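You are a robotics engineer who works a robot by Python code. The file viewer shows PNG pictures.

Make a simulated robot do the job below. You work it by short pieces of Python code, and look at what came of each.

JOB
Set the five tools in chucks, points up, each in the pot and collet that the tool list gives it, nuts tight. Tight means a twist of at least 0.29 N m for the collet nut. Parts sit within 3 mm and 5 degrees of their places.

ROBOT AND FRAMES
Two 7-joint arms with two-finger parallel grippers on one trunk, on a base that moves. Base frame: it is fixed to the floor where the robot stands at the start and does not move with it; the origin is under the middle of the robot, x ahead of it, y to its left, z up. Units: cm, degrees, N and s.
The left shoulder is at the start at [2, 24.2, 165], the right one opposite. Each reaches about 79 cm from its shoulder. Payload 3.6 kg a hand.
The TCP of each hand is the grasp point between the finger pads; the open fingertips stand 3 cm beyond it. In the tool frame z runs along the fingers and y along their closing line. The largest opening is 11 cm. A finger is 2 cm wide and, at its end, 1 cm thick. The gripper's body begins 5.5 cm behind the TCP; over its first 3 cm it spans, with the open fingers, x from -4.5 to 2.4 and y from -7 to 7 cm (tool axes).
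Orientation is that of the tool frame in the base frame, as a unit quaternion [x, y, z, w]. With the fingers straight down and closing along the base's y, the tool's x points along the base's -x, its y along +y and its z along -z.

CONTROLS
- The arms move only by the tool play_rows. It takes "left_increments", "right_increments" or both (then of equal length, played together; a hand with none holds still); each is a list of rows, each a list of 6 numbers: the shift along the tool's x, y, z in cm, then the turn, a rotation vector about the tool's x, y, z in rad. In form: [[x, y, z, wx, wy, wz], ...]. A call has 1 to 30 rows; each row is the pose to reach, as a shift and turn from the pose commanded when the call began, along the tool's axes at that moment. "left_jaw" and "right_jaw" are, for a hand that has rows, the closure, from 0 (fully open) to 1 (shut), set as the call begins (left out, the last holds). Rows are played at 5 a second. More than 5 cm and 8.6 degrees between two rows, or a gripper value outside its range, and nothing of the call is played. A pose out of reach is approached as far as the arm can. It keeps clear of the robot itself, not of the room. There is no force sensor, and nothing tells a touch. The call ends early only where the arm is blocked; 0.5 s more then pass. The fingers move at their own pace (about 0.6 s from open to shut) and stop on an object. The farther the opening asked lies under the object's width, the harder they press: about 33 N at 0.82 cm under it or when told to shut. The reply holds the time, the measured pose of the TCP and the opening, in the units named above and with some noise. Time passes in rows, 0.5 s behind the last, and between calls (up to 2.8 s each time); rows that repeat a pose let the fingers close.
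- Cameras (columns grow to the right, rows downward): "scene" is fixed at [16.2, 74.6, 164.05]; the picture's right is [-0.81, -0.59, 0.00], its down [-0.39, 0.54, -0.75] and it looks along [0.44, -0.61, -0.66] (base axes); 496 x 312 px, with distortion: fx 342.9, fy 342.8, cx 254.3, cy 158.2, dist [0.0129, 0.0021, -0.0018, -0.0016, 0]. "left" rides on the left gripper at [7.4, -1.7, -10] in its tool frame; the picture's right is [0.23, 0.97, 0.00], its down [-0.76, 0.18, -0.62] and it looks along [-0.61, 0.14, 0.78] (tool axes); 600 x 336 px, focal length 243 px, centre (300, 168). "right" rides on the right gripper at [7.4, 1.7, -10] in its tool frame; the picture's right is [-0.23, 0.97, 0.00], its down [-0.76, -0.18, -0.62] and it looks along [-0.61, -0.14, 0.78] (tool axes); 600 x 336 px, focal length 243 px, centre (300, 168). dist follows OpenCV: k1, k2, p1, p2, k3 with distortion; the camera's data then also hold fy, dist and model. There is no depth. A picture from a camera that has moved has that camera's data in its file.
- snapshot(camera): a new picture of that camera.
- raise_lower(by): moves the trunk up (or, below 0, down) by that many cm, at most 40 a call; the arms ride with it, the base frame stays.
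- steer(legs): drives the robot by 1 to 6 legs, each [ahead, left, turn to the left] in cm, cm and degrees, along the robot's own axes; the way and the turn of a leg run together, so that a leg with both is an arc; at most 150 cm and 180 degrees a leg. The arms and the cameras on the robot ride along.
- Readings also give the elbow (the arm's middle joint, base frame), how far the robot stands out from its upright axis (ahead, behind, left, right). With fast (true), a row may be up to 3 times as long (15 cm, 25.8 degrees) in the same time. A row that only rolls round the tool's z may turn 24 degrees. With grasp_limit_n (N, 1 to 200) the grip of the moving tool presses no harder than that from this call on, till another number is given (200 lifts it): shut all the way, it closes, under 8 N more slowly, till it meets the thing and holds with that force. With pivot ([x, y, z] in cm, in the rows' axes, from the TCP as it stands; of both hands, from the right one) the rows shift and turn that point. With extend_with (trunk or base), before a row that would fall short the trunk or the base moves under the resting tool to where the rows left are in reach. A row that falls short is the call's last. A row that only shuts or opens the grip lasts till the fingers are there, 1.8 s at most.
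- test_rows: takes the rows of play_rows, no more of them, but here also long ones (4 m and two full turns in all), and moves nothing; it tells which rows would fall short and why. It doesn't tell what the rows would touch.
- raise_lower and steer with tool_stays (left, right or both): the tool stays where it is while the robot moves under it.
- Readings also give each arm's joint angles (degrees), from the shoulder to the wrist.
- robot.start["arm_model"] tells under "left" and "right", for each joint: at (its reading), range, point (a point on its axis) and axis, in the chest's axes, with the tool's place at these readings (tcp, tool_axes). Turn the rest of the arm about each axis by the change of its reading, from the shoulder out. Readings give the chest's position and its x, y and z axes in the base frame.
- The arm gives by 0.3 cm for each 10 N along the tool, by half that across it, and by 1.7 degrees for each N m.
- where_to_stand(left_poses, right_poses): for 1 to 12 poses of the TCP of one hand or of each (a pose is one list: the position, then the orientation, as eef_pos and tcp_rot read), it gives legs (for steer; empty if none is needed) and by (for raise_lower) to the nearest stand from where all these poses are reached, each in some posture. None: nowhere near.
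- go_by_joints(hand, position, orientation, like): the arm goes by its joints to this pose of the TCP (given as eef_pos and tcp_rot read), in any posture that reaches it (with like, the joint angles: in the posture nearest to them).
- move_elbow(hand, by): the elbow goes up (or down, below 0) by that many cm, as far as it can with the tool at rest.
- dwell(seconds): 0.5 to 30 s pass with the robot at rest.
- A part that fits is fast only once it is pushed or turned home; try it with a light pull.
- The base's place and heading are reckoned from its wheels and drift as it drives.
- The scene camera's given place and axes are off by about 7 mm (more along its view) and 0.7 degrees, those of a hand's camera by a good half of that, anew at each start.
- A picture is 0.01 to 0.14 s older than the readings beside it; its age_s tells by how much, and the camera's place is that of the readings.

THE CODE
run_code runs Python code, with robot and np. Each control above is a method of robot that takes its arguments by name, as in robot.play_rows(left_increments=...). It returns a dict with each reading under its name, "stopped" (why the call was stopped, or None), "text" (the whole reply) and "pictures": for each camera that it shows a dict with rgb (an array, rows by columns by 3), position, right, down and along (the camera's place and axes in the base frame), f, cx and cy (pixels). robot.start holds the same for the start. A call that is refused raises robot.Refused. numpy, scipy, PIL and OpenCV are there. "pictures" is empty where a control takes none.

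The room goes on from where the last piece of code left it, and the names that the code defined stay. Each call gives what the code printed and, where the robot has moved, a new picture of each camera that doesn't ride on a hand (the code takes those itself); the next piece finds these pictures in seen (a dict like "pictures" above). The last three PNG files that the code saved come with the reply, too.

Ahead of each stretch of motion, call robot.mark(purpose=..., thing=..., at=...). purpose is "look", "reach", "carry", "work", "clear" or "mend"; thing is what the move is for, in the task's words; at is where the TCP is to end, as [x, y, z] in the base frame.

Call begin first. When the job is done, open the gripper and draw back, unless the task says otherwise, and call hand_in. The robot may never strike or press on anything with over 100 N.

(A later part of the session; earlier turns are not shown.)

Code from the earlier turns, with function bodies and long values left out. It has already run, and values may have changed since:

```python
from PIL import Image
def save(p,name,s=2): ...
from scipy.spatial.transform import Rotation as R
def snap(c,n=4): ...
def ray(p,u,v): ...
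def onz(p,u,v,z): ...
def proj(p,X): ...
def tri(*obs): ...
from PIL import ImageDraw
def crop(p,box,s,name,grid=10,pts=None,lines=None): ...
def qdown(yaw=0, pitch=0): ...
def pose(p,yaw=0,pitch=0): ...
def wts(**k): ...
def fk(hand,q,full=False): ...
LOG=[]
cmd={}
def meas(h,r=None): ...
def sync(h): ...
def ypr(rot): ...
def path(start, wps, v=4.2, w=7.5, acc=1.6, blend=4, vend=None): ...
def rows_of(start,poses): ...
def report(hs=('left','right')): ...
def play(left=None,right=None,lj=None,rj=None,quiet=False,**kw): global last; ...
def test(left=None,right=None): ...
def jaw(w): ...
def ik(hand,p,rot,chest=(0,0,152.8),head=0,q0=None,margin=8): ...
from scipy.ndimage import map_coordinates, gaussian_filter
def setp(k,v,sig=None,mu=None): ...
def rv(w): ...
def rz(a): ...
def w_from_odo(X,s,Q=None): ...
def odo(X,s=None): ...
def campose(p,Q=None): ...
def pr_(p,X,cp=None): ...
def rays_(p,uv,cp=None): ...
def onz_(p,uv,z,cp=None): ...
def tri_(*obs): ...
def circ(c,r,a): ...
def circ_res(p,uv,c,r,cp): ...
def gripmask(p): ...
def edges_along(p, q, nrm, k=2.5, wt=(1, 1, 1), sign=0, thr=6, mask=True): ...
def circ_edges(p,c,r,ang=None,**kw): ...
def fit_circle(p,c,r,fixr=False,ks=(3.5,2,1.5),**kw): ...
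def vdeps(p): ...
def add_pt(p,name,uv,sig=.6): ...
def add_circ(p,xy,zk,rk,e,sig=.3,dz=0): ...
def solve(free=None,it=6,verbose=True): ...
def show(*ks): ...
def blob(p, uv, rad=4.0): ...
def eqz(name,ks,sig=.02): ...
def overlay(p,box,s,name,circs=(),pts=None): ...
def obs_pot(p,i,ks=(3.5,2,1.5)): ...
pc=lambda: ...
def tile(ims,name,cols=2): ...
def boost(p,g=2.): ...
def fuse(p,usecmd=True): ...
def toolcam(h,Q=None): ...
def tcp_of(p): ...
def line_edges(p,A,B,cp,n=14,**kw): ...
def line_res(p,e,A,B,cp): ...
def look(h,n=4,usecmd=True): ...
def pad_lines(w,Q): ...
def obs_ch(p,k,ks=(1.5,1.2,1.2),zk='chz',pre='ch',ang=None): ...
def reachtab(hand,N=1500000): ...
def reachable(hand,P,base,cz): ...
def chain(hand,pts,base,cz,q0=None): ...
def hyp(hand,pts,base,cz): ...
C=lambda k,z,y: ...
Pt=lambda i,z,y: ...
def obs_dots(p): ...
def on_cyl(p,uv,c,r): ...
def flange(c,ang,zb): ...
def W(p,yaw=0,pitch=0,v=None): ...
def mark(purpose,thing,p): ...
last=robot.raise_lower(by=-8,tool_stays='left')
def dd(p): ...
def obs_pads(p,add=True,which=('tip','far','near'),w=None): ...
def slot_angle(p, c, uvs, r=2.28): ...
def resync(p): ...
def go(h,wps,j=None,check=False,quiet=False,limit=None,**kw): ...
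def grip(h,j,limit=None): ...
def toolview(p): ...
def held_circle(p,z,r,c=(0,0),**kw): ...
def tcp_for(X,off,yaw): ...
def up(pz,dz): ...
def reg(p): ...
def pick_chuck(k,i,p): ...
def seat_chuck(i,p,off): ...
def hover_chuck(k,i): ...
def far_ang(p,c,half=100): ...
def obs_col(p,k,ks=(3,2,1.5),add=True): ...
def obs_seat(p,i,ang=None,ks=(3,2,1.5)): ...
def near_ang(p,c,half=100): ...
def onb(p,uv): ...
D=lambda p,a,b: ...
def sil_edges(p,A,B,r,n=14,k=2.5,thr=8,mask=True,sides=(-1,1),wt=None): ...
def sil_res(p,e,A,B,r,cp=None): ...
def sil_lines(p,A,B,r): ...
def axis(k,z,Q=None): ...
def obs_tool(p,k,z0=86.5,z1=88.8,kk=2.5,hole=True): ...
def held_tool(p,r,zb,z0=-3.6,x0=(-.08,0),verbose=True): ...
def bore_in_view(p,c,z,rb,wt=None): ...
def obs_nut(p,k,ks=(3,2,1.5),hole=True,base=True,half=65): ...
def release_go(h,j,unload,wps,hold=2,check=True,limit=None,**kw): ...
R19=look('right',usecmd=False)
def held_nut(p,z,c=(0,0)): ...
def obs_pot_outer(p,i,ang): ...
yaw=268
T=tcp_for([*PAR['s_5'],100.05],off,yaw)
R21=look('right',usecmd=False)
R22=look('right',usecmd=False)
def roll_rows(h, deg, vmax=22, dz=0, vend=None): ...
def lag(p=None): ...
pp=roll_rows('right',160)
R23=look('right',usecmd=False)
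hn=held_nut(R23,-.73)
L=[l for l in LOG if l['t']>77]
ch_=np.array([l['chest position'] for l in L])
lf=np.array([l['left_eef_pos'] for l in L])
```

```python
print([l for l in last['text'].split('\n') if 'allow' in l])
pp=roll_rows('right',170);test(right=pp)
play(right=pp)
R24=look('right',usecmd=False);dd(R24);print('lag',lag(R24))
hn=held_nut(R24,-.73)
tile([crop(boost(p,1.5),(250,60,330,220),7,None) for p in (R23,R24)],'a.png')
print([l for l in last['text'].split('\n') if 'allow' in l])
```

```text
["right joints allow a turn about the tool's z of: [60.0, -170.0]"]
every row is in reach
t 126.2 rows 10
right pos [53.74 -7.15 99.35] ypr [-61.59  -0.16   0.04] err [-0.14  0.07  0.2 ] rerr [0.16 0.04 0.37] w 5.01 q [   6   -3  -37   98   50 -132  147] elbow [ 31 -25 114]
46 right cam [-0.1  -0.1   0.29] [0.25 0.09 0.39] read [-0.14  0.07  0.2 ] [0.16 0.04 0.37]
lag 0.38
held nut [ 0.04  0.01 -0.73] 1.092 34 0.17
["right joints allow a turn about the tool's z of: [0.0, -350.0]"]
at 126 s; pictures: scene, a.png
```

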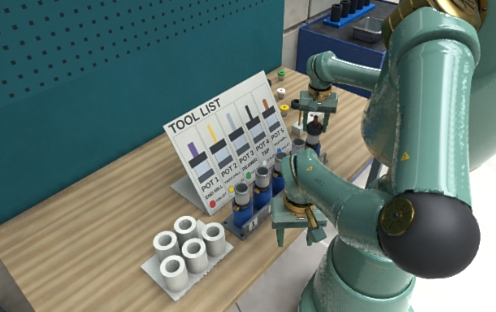

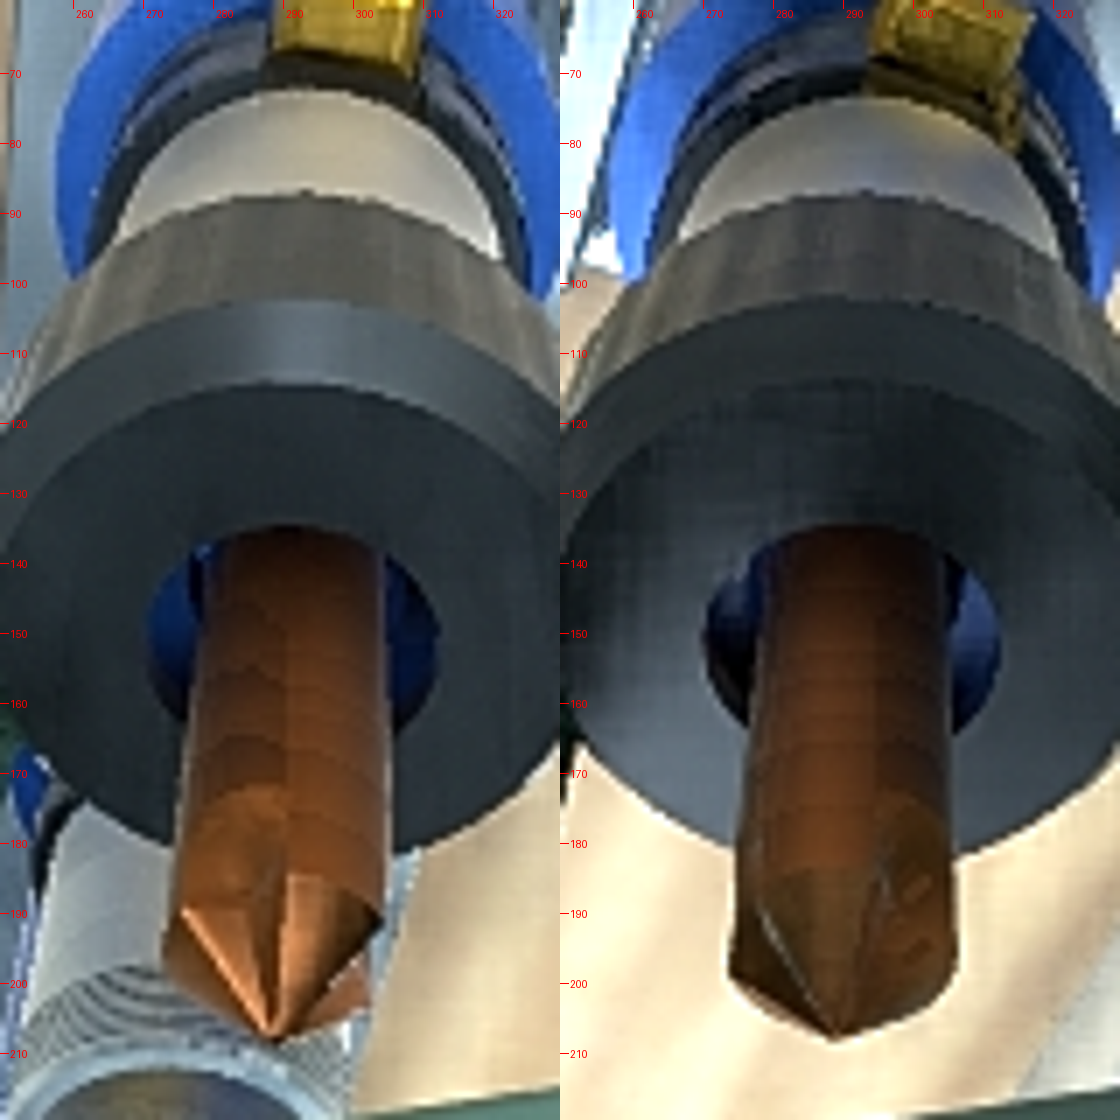

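```python
def allow(): return [l for l in last['text'].split('\n') if 'allow' in l]
def unwind(deg,dz=0,w=6.2):
    h='right';P,Rm=cmd[h];cmd0=cmd[h]
    pre=[(P+[0,0,dz/2],Rm),(P+[0,0,dz],Rm)];cmd[h]=pre[-1];pp=pre+roll_rows(h,-deg);cmd[h]=cmd0
    play(right=pp,rj=jaw(w))
def stroke(deg,close=True,limit=20,dz=0):
    h='right';pp=([cmd[h]]*3 if close else [])+roll_rows(h,deg,dz=dz)
    play(right=pp,rj=jaw(4.1) if close else None,grasp_limit_n=limit)
unwind(335,dz=-.2);print(allow())
R25=look('right',usecmd=False);dd(R25)
hn=held_nut(R25,-.35)
crop(boost(R25,1.5),(210,30,380,230),5,'a.png',pts=hn[2])
```

```text
t 130.3 rows 19
right pos [53.89 -7.12 98.86] ypr [-86.6    0.08  -0.08] err [ 0.01  0.1  -0.09] rerr [-0.08  0.08  0.37] w 6.22 q [  47   18  -90   97   78 -100 -161] elbow [ 48 -35 123]
["right joints allow a turn about the tool's z of: [350.0, -10.0]"]
47 right cam [-0.04 -0.12 -0.04] [-0.09  0.08  0.2 ] read [ 0.01  0.1  -0.09] [-0.08  0.08  0.37]
held nut [ 0.09 -0.06 -0.35] 1.092 36 0.24
at 130 s; pictures: scene, a.png
```

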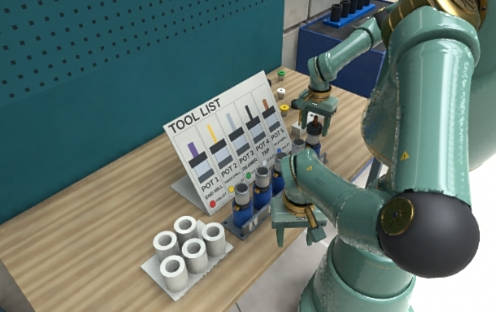

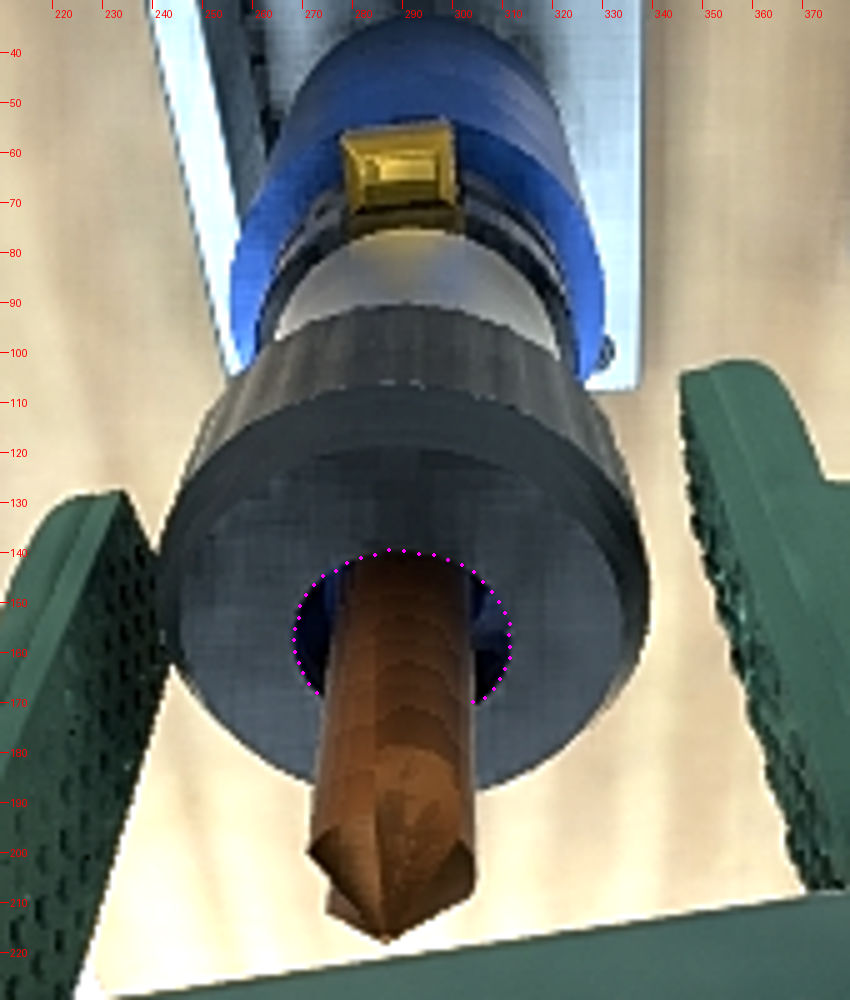

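```python
try: stroke(180,dz=-.1)
except robot.Refused as e:
    print('refused',e); stroke(180)
R26=look('right',usecmd=False);dd(R26);print('lag',lag(R26),allow())
tile([crop(boost(p,1.5),(250,60,330,230),6,None) for p in (R25,R26)],'a.png')
```

```text
t 134.0 rows 13
right pos [53.87 -7.39 98.76] ypr [92.92  0.07 -0.25] err [-0.01 -0.17 -0.09] rerr [ 0.09 -0.24 -0.11] w 5.01 q [  30   15  -69   97   71 -115   14] elbow [ 42 -34 119]
48 right cam [-0.22  0.08  0.04] [ 0.06 -0.09 -0.32] read [-0.01 -0.17 -0.09] [ 0.09 -0.24 -0.11]
lag -0.22 ["right joints allow a turn about the tool's z of: [160.0, -190.0]"]
at 134 s; pictures: scene, a.png
```

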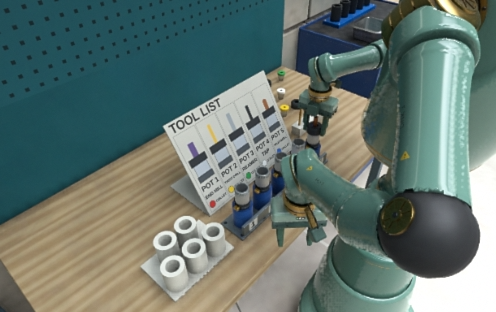

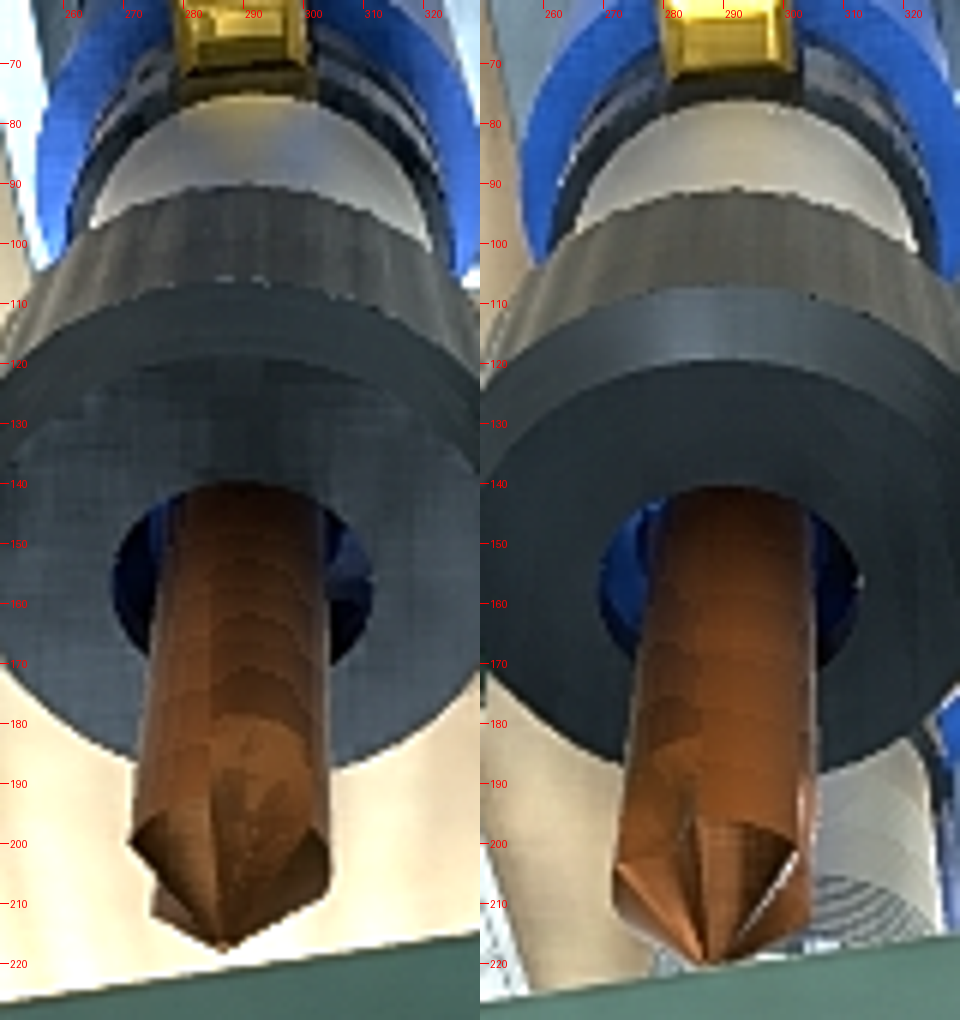

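```python
stroke(150,close=False,dz=-.1)
R27=look('right',usecmd=False);dd(R27);print('lag',lag(R27),allow())
tile([crop(boost(p,1.5),(250,60,330,230),6,None) for p in (R26,R27)],'a.png')
```

```text
t 136.1 rows 9
right pos [53.93 -7.32 98.67] ypr [-57.08  -0.3   -0.16] err [ 0.05 -0.1  -0.08] rerr [ 0.16  0.3  -0.11] w 4.98 q [   8   -1  -39   97   51 -130  144] elbow [ 32 -25 114]
49 right cam [-0.07 -0.01  0.06] [ 0.05  0.24 -0.07] read [ 0.05 -0.1  -0.08] [ 0.16  0.3  -0.11]
lag -0.09 ["right joints allow a turn about the tool's z of: [10.0, -340.0]"]
at 136 s; pictures: scene, a.png
```

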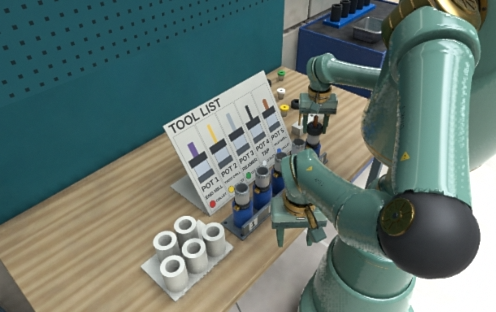

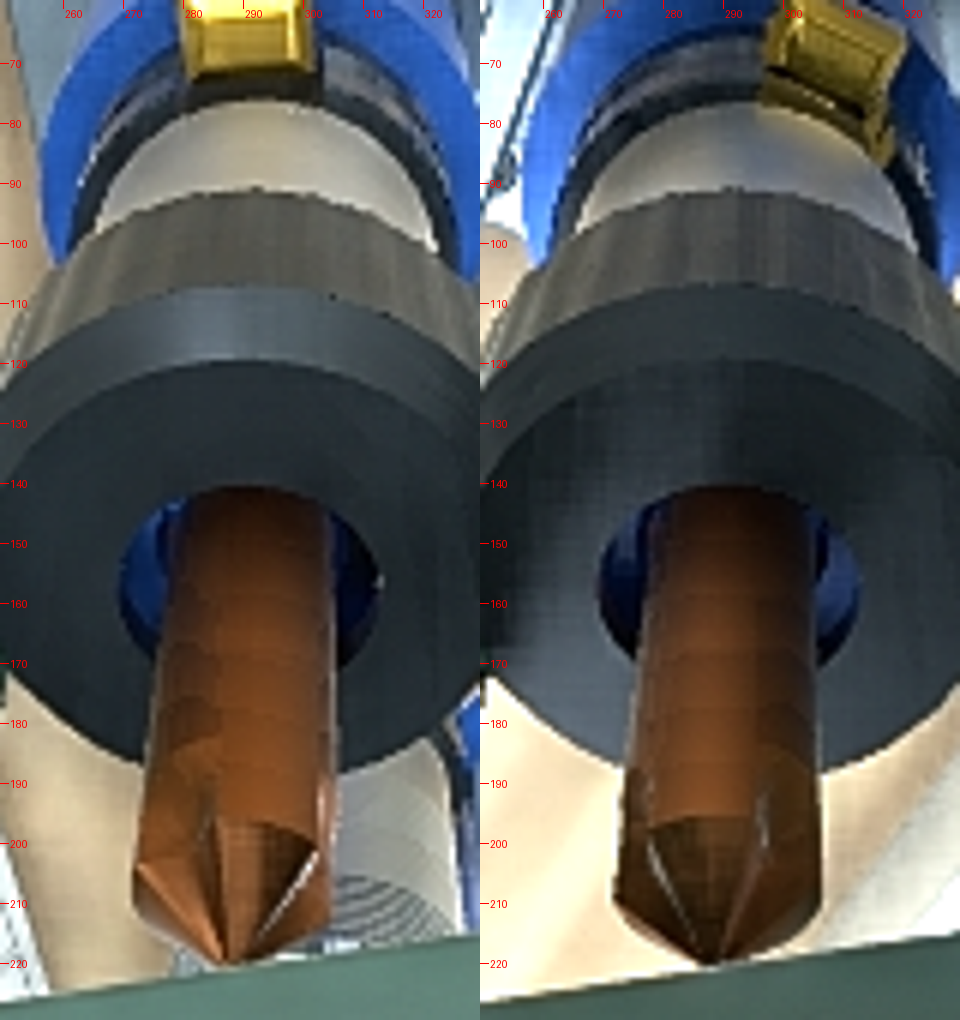

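```python
unwind(320)
R28=look('right',usecmd=False);dd(R28);hn=held_nut(R28,-.27)
stroke(110,dz=-.06)
R29=look('right',usecmd=False);dd(R29);print('lag',lag(R29),allow())
tile([crop(boost(p,1.5),(250,60,330,230),6,None) for p in (R28,R29)],'a.png')
```

```text
t 140.6 rows 19
right pos [53.96 -7.21 98.52] ypr [-96.97  -0.08  -0.09] err [ 0.08  0.01 -0.23] rerr [ 0.09  0.08 -0.  ] w 6.2 q [  46   18  -89   97   77 -100 -151] elbow [ 48 -35 123]
50 right cam [-0.06  0.06 -0.04] [ 0.1   0.14 -0.1 ] read [ 0.08  0.01 -0.23] [ 0.09  0.08 -0.  ]
held nut [ 0.08 -0.07 -0.27] 1.094 31 0.17
t 143.4 rows 10
right pos [53.82 -7.34 98.67] ypr [152.82  -0.08  -0.14] err [-0.06 -0.12 -0.02] rerr [ 0.08 -0.14 -0.21] w 5.08 q [  37   17  -78   97   74 -108  -44] elbow [ 44 -35 120]
51 right cam [-0.1  -0.08  0.02] [ 0.05 -0.13 -0.3 ] read [-0.06 -0.12 -0.02] [ 0.08 -0.14 -0.21]
lag -0.26 ["right joints allow a turn about the tool's z of: [230.0, -130.0]"]
at 143 s; pictures: scene, a.png
```

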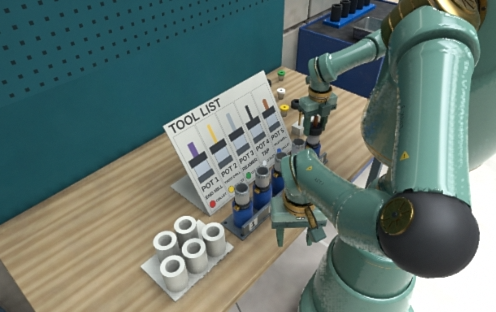

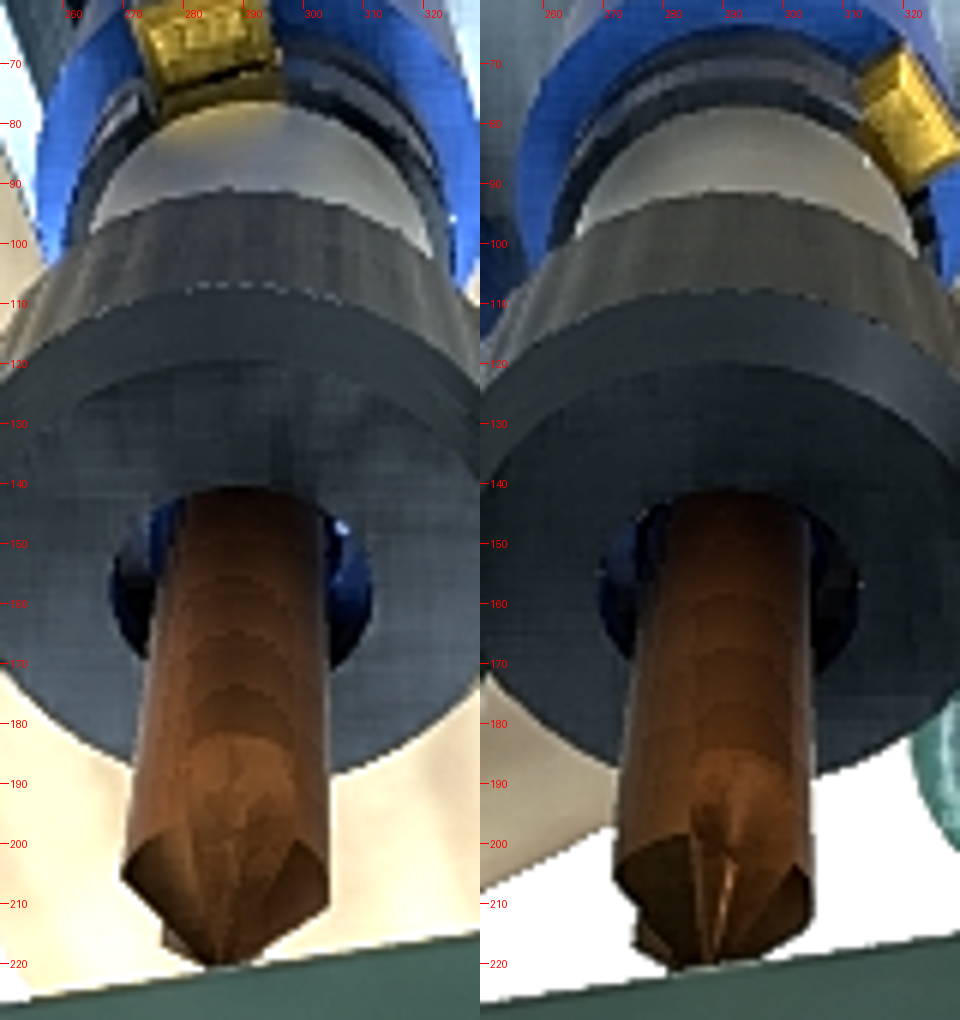

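```python
stroke(110,close=False,dz=-.06)
R30=look('right',usecmd=False);dd(R30);print('lag',lag(R30),allow())
tile([crop(boost(p,1.7),(240,60,340,230),6,None) for p in (R29,R30)],'a.png')
```

```text
t 145.3 rows 7
right pos [53.77 -7.42 98.62] ypr [42.92  0.11 -0.04] err [-0.11 -0.2  -0.01] rerr [ 0.04 -0.11 -0.11] w 5.08 q [  25   13  -63   97   68 -119   61] elbow [ 39 -32 117]
52 right cam [-0.09 -0.13  0.14] [ 0.05 -0.14 -0.12] read [-0.11 -0.2  -0.01] [ 0.04 -0.11 -0.11]
lag -0.11 ["right joints allow a turn about the tool's z of: [110.0, -240.0]"]
at 145 s; pictures: scene, a.png
```

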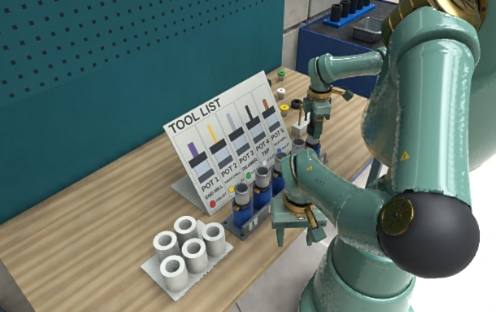

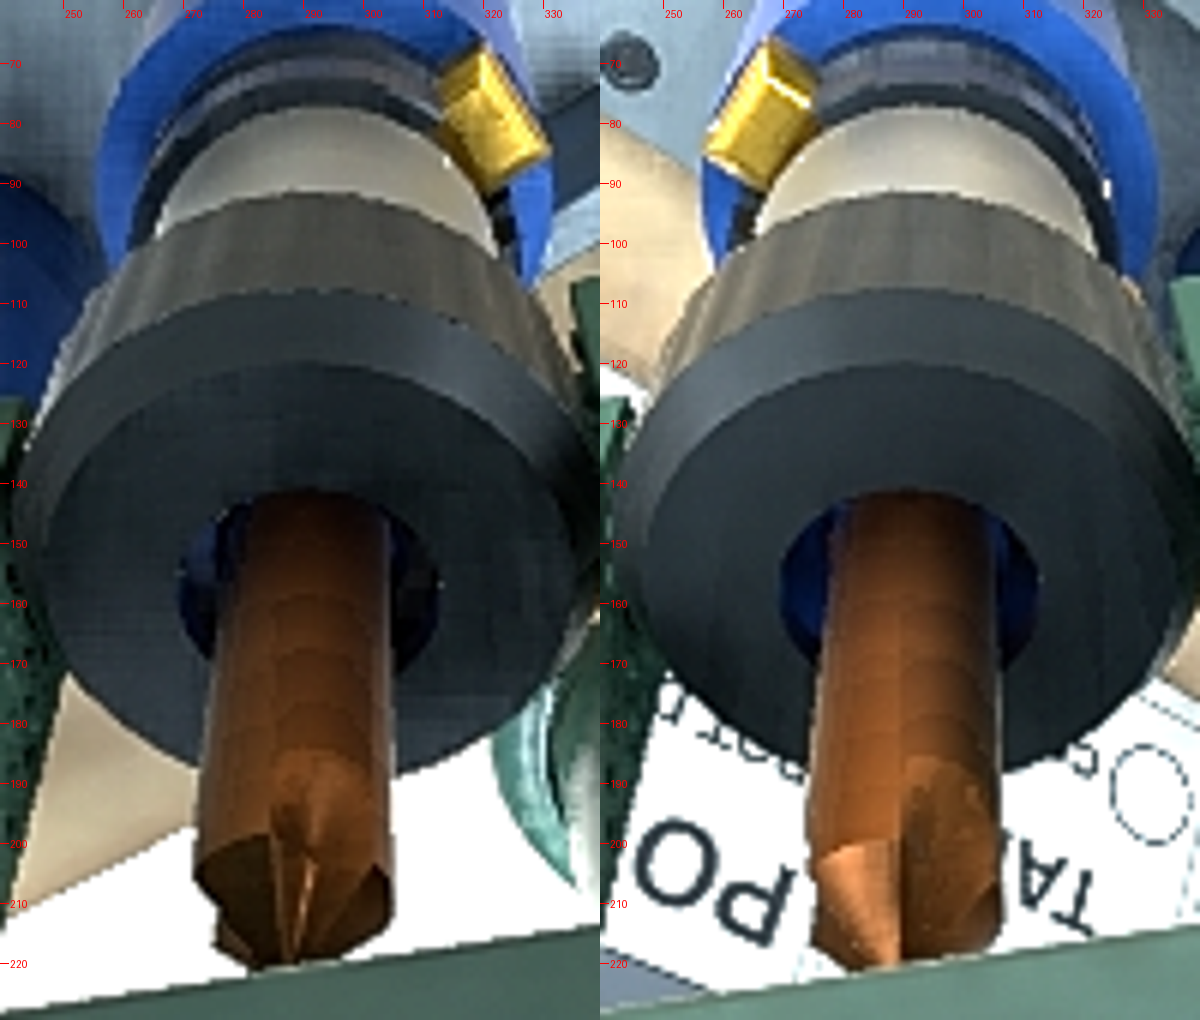

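```python
def knurl(p,ztop,plot=None):
    q=toolview(p);f=held_circle(p,ztop,1.082,wt=None,ks=(4,2,1.5),mask=False,thr=4,fixr=True);c=f[0]
    ang=180+np.arange(-40,41,1.)
    e=circ_edges(q,[c[0],c[1],ztop-2.48],2.5,ang=ang,k=2.5,wt=None,thr=6,mask=False)
    X=onz_(q,e,ztop-2.48)[:,:2]-c[:2];a=np.degrees(np.arctan2(X[:,1],X[:,0]))%360;r=np.linalg.norm(X,axis=1)
    r=r-np.polyval(np.polyfit(a-180,r,2),a-180);r=np.clip(r,-.05,.05)
    Ns=np.arange(12,60);Z=np.array([np.mean(r*np.exp(1j*np.radians(a-180)*n)) for n in Ns]);return Ns,Z,a,r
import matplotlib;matplotlib.use('Agg')
```

```text
Traceback (most recent call last):
  File "code75", line 9, in <module>
    import matplotlib;matplotlib.use('Agg')
    ^^^^^^^^^^^^^^^^^
ModuleNotFoundError: No module named 'matplotlib'
at 145 s; pictures: none, as the robot has not moved
```

```python
vs=[(R19,-.73),(R22,-.73),(R23,-.73),(R24,-.73),(R25,-.27),(R26,-.27),(R27,-.27),(R28,-.25),(R29,-.25),(R30,-.25)]
im=Image.new('RGB',(900,100*len(vs)),'white');d=ImageDraw.Draw(im)
for i,(p,z) in enumerate(vs):
    Ns,Z,a,r=knurl(p,z);j=np.argmax(abs(Z));print(p['id'],Ns[j],round(abs(Z[j]),4),[ (n,int(np.degrees(np.angle(Z[n-12])))) for n in (24,30,32,36)])
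    o=np.argsort(a);d.line([((x-135)*10,i*100+50-y*1000) for x,y in zip(a[o],r[o])],fill='black');d.text((2,i*100+5),str(p['id']),fill='red')
im.save('a.png')
def unroll(p,ztop):
    q=toolview(p);f=held_circle(p,ztop,1.082,wt=None,ks=(4,2,1.5),mask=False,thr=4,fixr=True);c=f[0];a=180+np.arange(-60,60,.125);rows=[]
    for z in np.linspace(ztop-2.3,ztop-.7,60):
        uv=pr_(q,circ([c[0],c[1],z],2.5,a));rows.append(map_coordinates(p['rgb'].astype(float).mean(2),[uv[:,1],uv[:,0]],order=1))
    A=np.array(rows);A=A-gaussian_filter(A,(3,40));return Image.fromarray(np.clip(128+A*18,0,255).astype(np.uint8)).convert('RGB')
tile([unroll(p,z) for p,z in vs],'b.png',1)
```

```text
41 30 0.0065 [(24, 74), (30, -91), (32, -79), (36, 105)]
44 31 0.0075 [(24, 46), (30, -101), (32, -84), (36, 83)]
45 31 0.0073 [(24, 67), (30, -100), (32, -82), (36, 56)]
46 31 0.0074 [(24, 45), (30, -99), (32, -86), (36, 80)]
47 29 0.006 [(24, -170), (30, -41), (32, 16), (36, 174)]
48 31 0.0076 [(24, 116), (30, -59), (32, -50), (36, 100)]
49 30 0.007 [(24, -119), (30, -23), (32, -22), (36, -164)]
50 30 0.0075 [(24, -113), (30, 85), (32, 98), (36, -150)]
51 30 0.0052 [(24, -23), (30, 113), (32, 135), (36, -36)]
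52 29 0.006 [(24, -18), (30, 131), (32, 163), (36, -26)]
at 145 s; pictures: a.png, b.png
```

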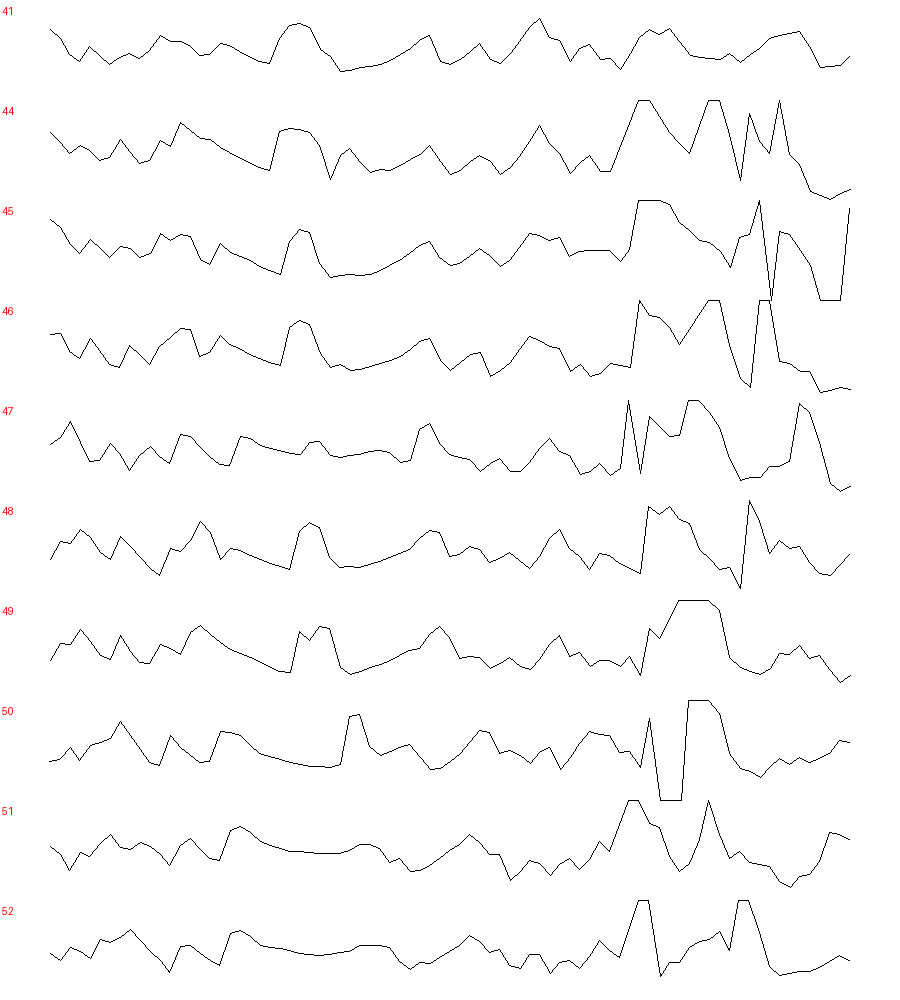

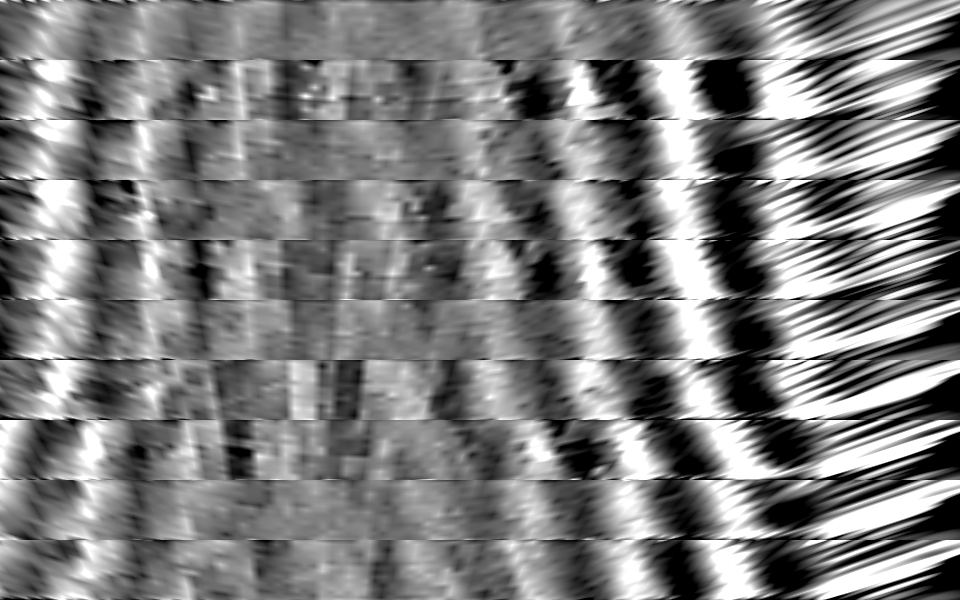

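```python
stroke(102,close=False,dz=-.06)
R31=look('right',usecmd=False);dd(R31);print('lag',lag(R31),allow())
tile([crop(boost(p,1.7),(240,60,340,230),6,None) for p in (R30,R31)],'a.png')
tile([unroll(p,-.25) for p in (R29,R30,R31)],'b.png',1)
```

```text
t 147.0 rows 7
right pos [53.9  -7.22 98.56] ypr [-58.98  -0.1   -0.06] err [ 0.02  0.   -0.01] rerr [ 0.06  0.1  -0.01] w 5.08 q [   8   -1  -40   97   50 -129  146] elbow [ 32 -26 114]
53 right cam [-0.24 -0.15  0.07] [-0.08  0.17  0.03] read [ 0.02  0.   -0.01] [ 0.06  0.1  -0.01]
lag 0.01 ["right joints allow a turn about the tool's z of: [10.0, -340.0]"]
at 147 s; pictures: scene, a.png, b.png
```

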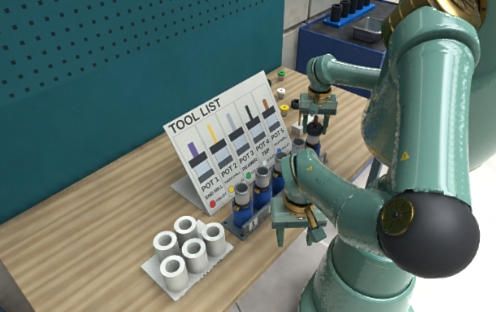

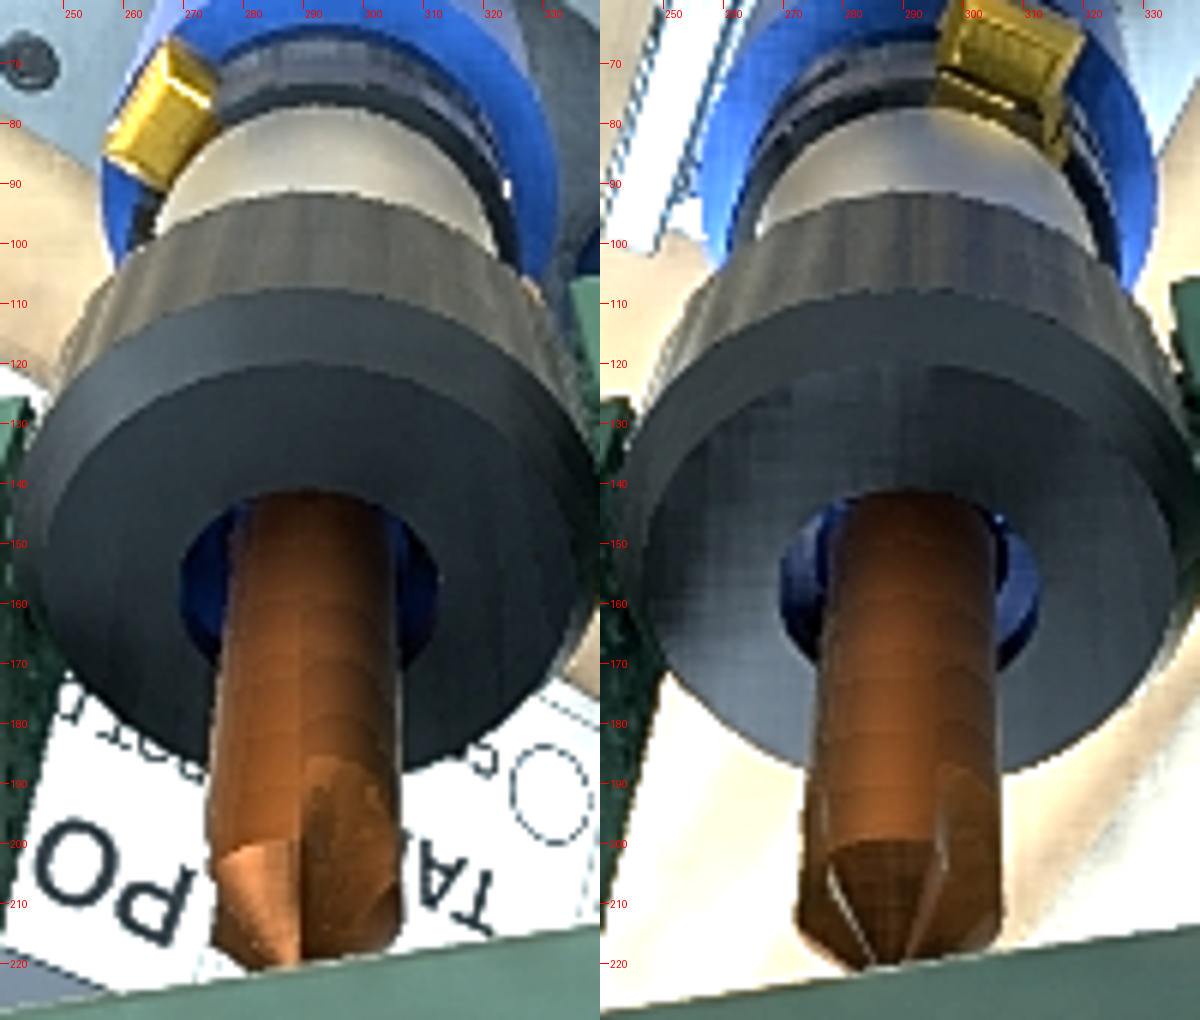

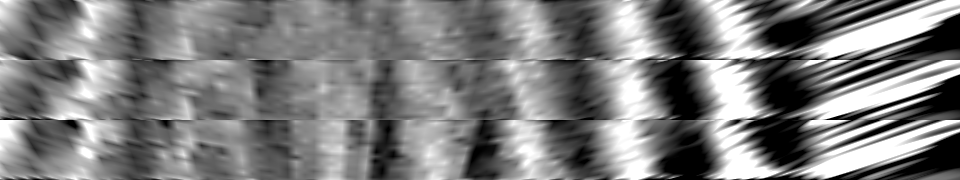

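```python
unwind(270)
R32=look('right',usecmd=False);dd(R32)
stroke(78,dz=-.05)
R33=look('right',usecmd=False);dd(R33);print('lag',lag(R33),allow())
tile([crop(boost(p,1.7),(240,60,340,230),6,None) for p in (R32,R33)],'a.png')
tile([unroll(p,-.25) for p in (R31,R32,R33)],'b.png',1)
```

```text
t 150.9 rows 16
right pos [53.81 -7.15 98.45] ypr [-148.68    0.13   -0.39] err [-0.07  0.07 -0.12] rerr [0.27 0.31 0.29] w 6.18 q [  43   18  -84   97   76 -103 -101] elbow [ 46 -35 122]
54 right cam [-0.12  0.02  0.15] [0.26 0.32 0.31] read [-0.07  0.07 -0.12] [0.27 0.31 0.29]
t 153.5 rows 9
right pos [53.87 -7.24 98.5 ] ypr [132.87  -0.01  -0.26] err [-0.01 -0.02 -0.02] rerr [ 0.16 -0.2  -0.17] w 5.06 q [  35   17  -76   97   73 -110  -25] elbow [ 44 -34 120]
55 right cam [-0.17 -0.07  0.03] [ 0.14 -0.07 -0.15] read [-0.01 -0.02 -0.02] [ 0.16 -0.2  -0.17]
lag -0.16 ["right joints allow a turn about the tool's z of: [210.0, -150.0]"]
at 154 s; pictures: scene, a.png, b.png
```

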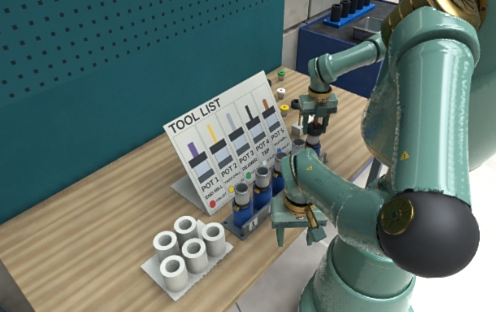

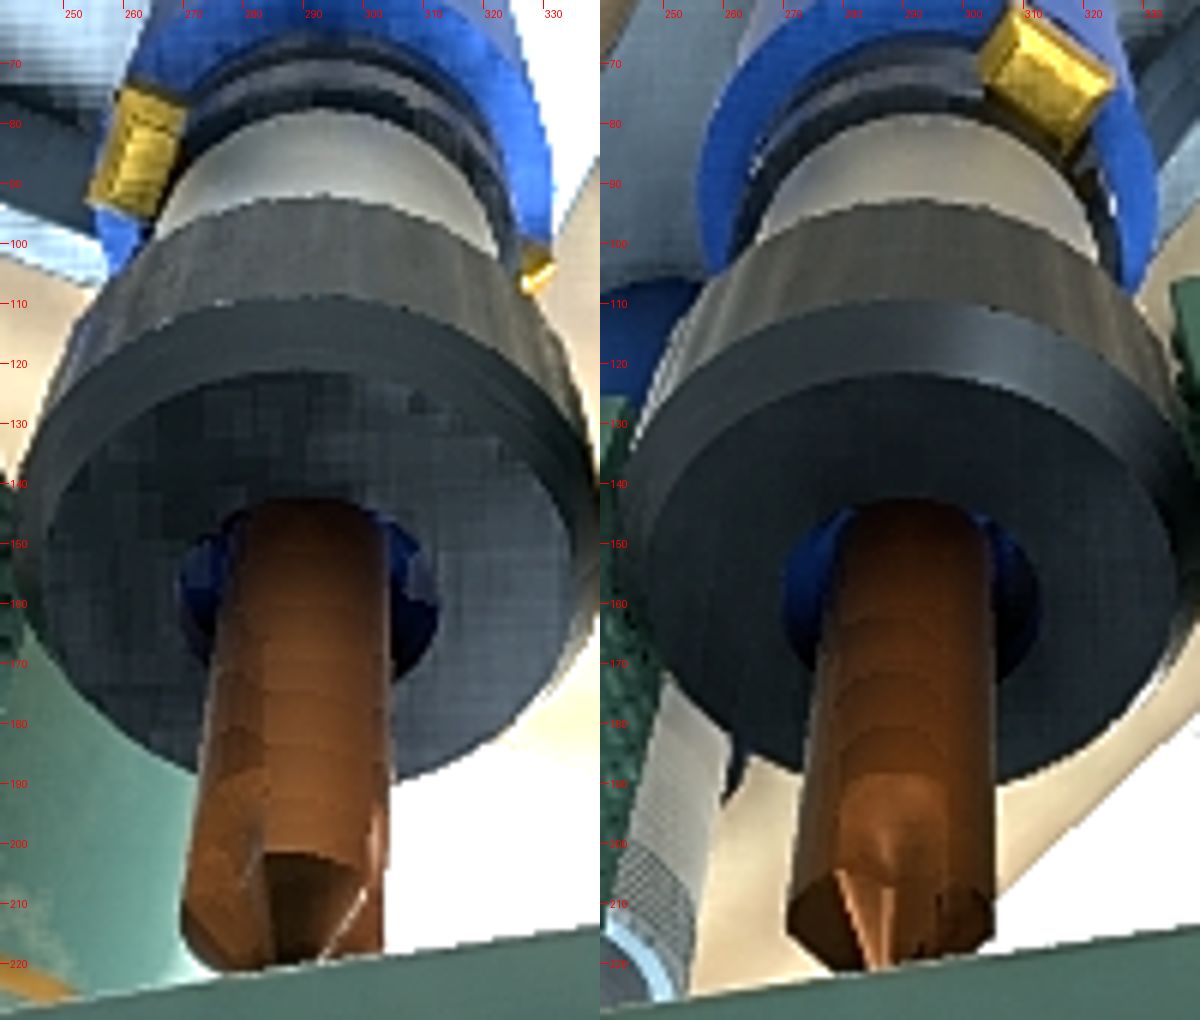

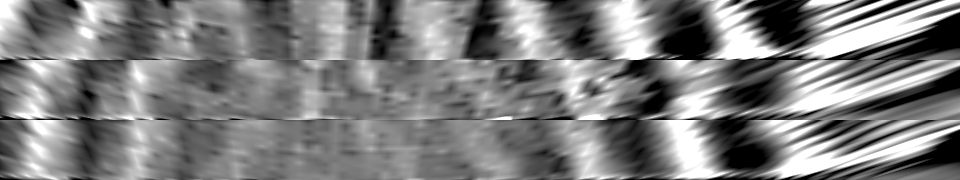

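```python
stroke(90,close=False,dz=-.05)
R34=look('right',usecmd=False);dd(R34);print('lag',lag(R34),allow())
tile([crop(boost(p,1.7),(240,60,340,230),6,None) for p in (R33,R34)],'a.png')
tile([unroll(p,-.2) for p in (R32,R33,R34)],'b.png',1)
```

```text
t 155.1 rows 6
right pos [53.92 -7.24 98.44] ypr [43.33  0.34  0.23] err [ 0.04 -0.02 -0.03] rerr [ 0.4  -0.09  0.29] w 5.05 q [  25   13  -62   97   67 -118   59] elbow [ 39 -32 117]
56 right cam [-0.   -0.03  0.16] [ 0.26 -0.16  0.2 ] read [ 0.04 -0.02 -0.03] [ 0.4  -0.09  0.29]
lag 0.25 ["right joints allow a turn about the tool's z of: [120.0, -240.0]"]
at 155 s; pictures: scene, a.png, b.png
```

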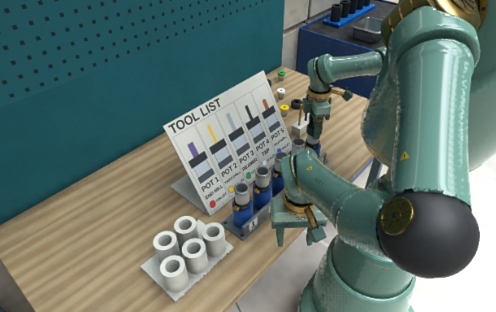

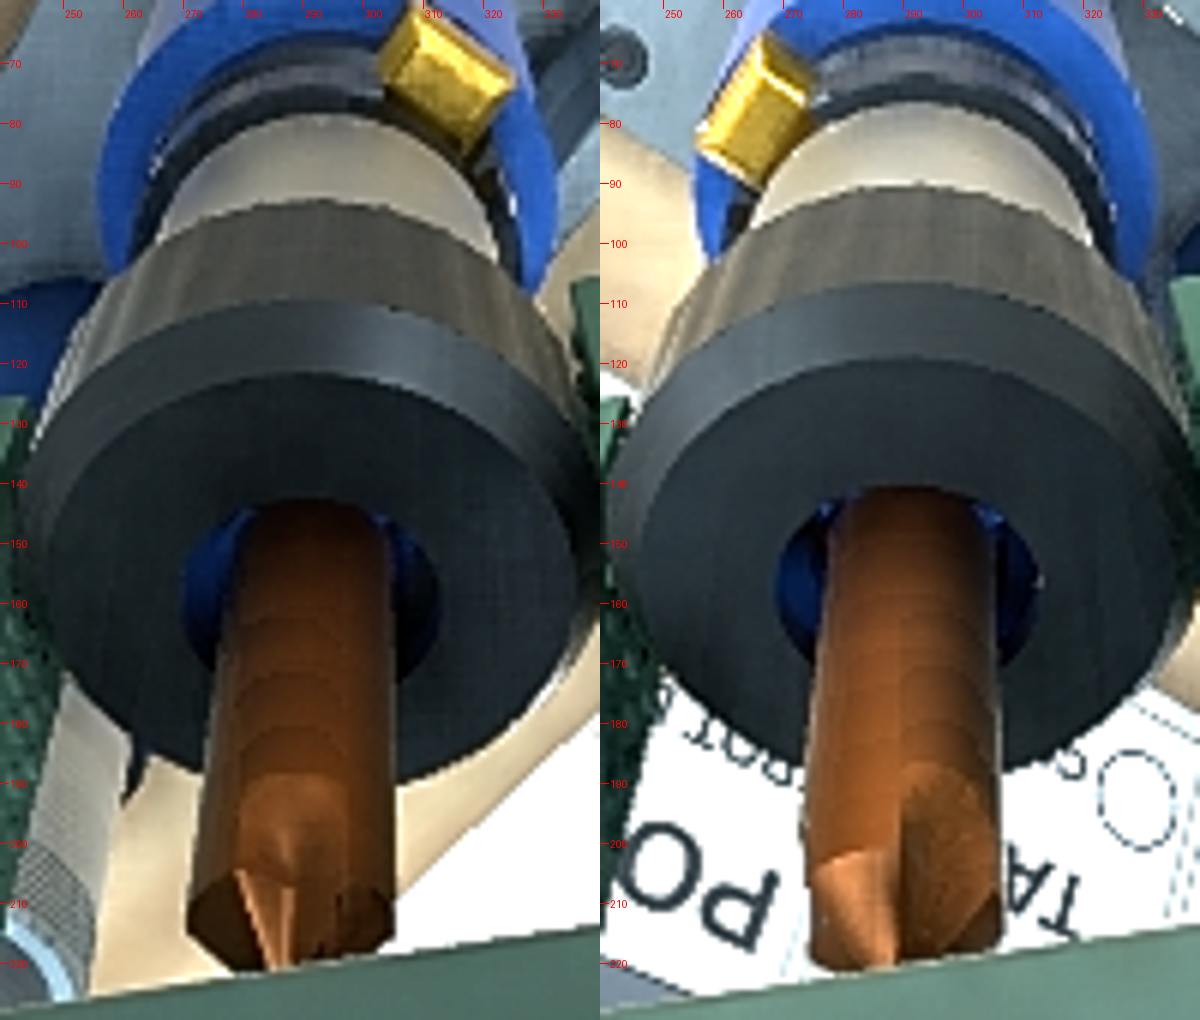

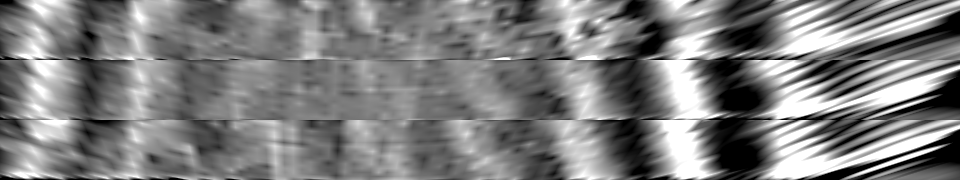

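```python
stroke(30,close=False,limit=33)
R35=look('right',usecmd=False);dd(R35);print('lag',lag(R35),allow())
tile([crop(boost(p,1.7),(240,60,340,230),6,None) for p in (R34,R35)],'a.png')
tile([unroll(p,-.2) for p in (R33,R34,R35)],'b.png',1)
```

```text
t 156.1 rows 2
right pos [53.95 -7.24 98.45] ypr [13.44 -0.1   0.13] err [ 0.07 -0.02 -0.02] rerr [0.1  0.13 0.41] w 5.04 q [  20   10  -57   96   64 -122   87] elbow [ 38 -31 116]
57 right cam [-0.13 -0.17  0.02] [-0.05  0.2   0.44] read [ 0.07 -0.02 -0.02] [0.1  0.13 0.41]
lag 0.43 ["right joints allow a turn about the tool's z of: [90.0, -270.0]"]
at 156 s; pictures: scene, a.png, b.png
```

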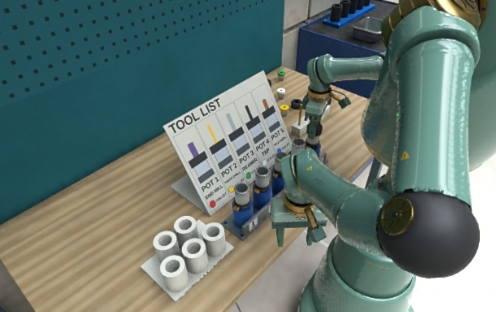

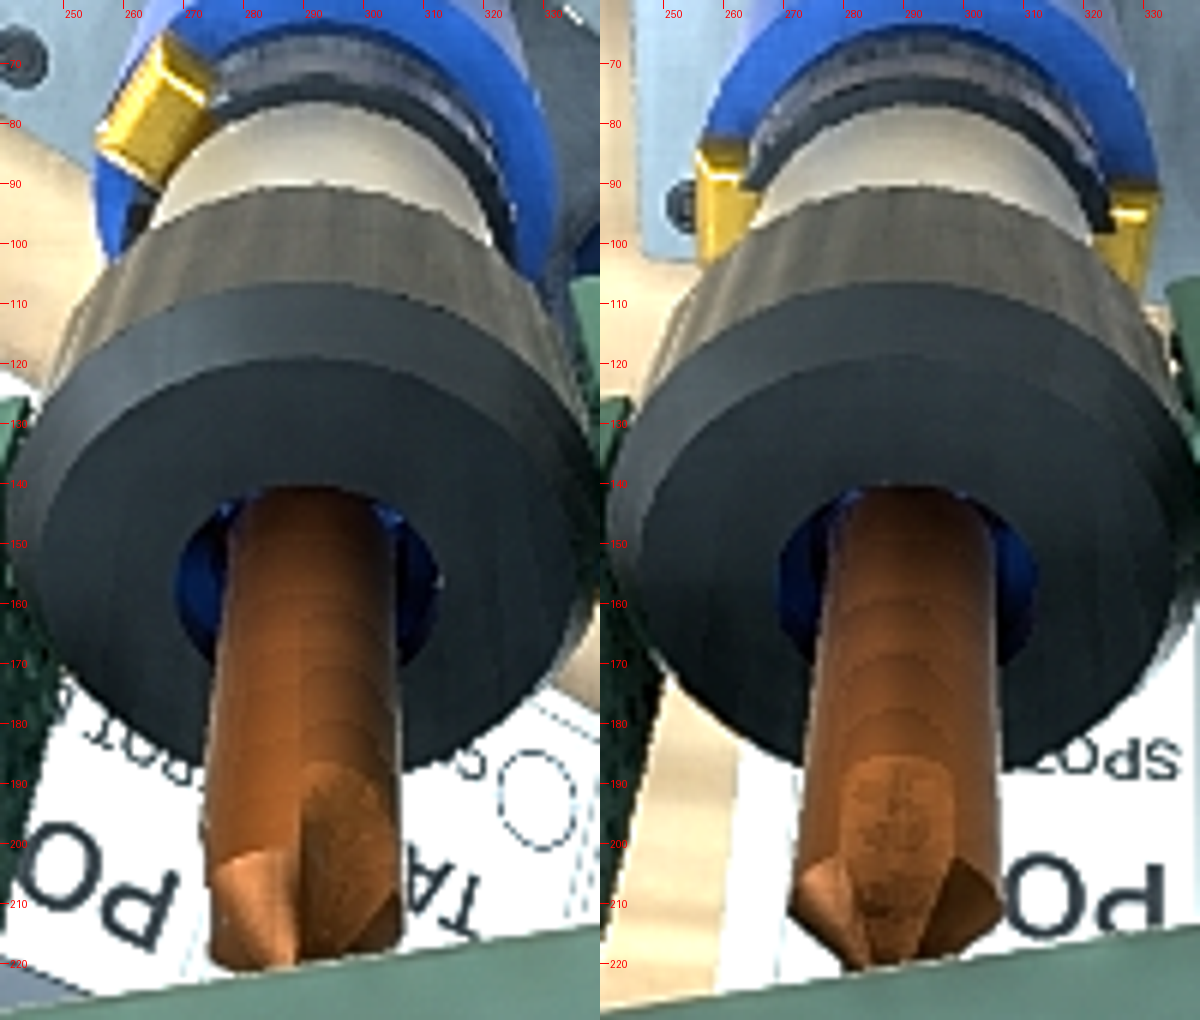

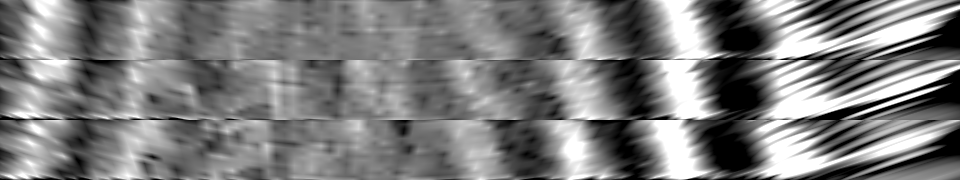

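```python
stroke(42,close=False,limit=33)
R36=look('right',usecmd=False);dd(R36);print('lag',lag(R36),allow())
tile([crop(boost(p,1.7),(240,60,340,230),6,None) for p in (R35,R36)],'a.png')
tile([unroll(p,-.2) for p in (R33,R34,R35,R36)],'b.png',1)
```

```text
t 156.9 rows 2
right pos [53.91 -7.29 98.48] ypr [-28.24  -0.22  -0.06] err [ 0.03 -0.07  0.01] rerr [0.06 0.22 0.73] w 5.04 q [  14    5  -47   96   58 -127  122] elbow [ 34 -29 115]
58 right cam [-0.1  -0.14  0.09] [0.14 0.38 0.63] read [ 0.03 -0.07  0.01] [0.06 0.22 0.73]
lag 0.68 ["right joints allow a turn about the tool's z of: [40.0, -310.0]"]
at 157 s; pictures: scene, a.png, b.png
```

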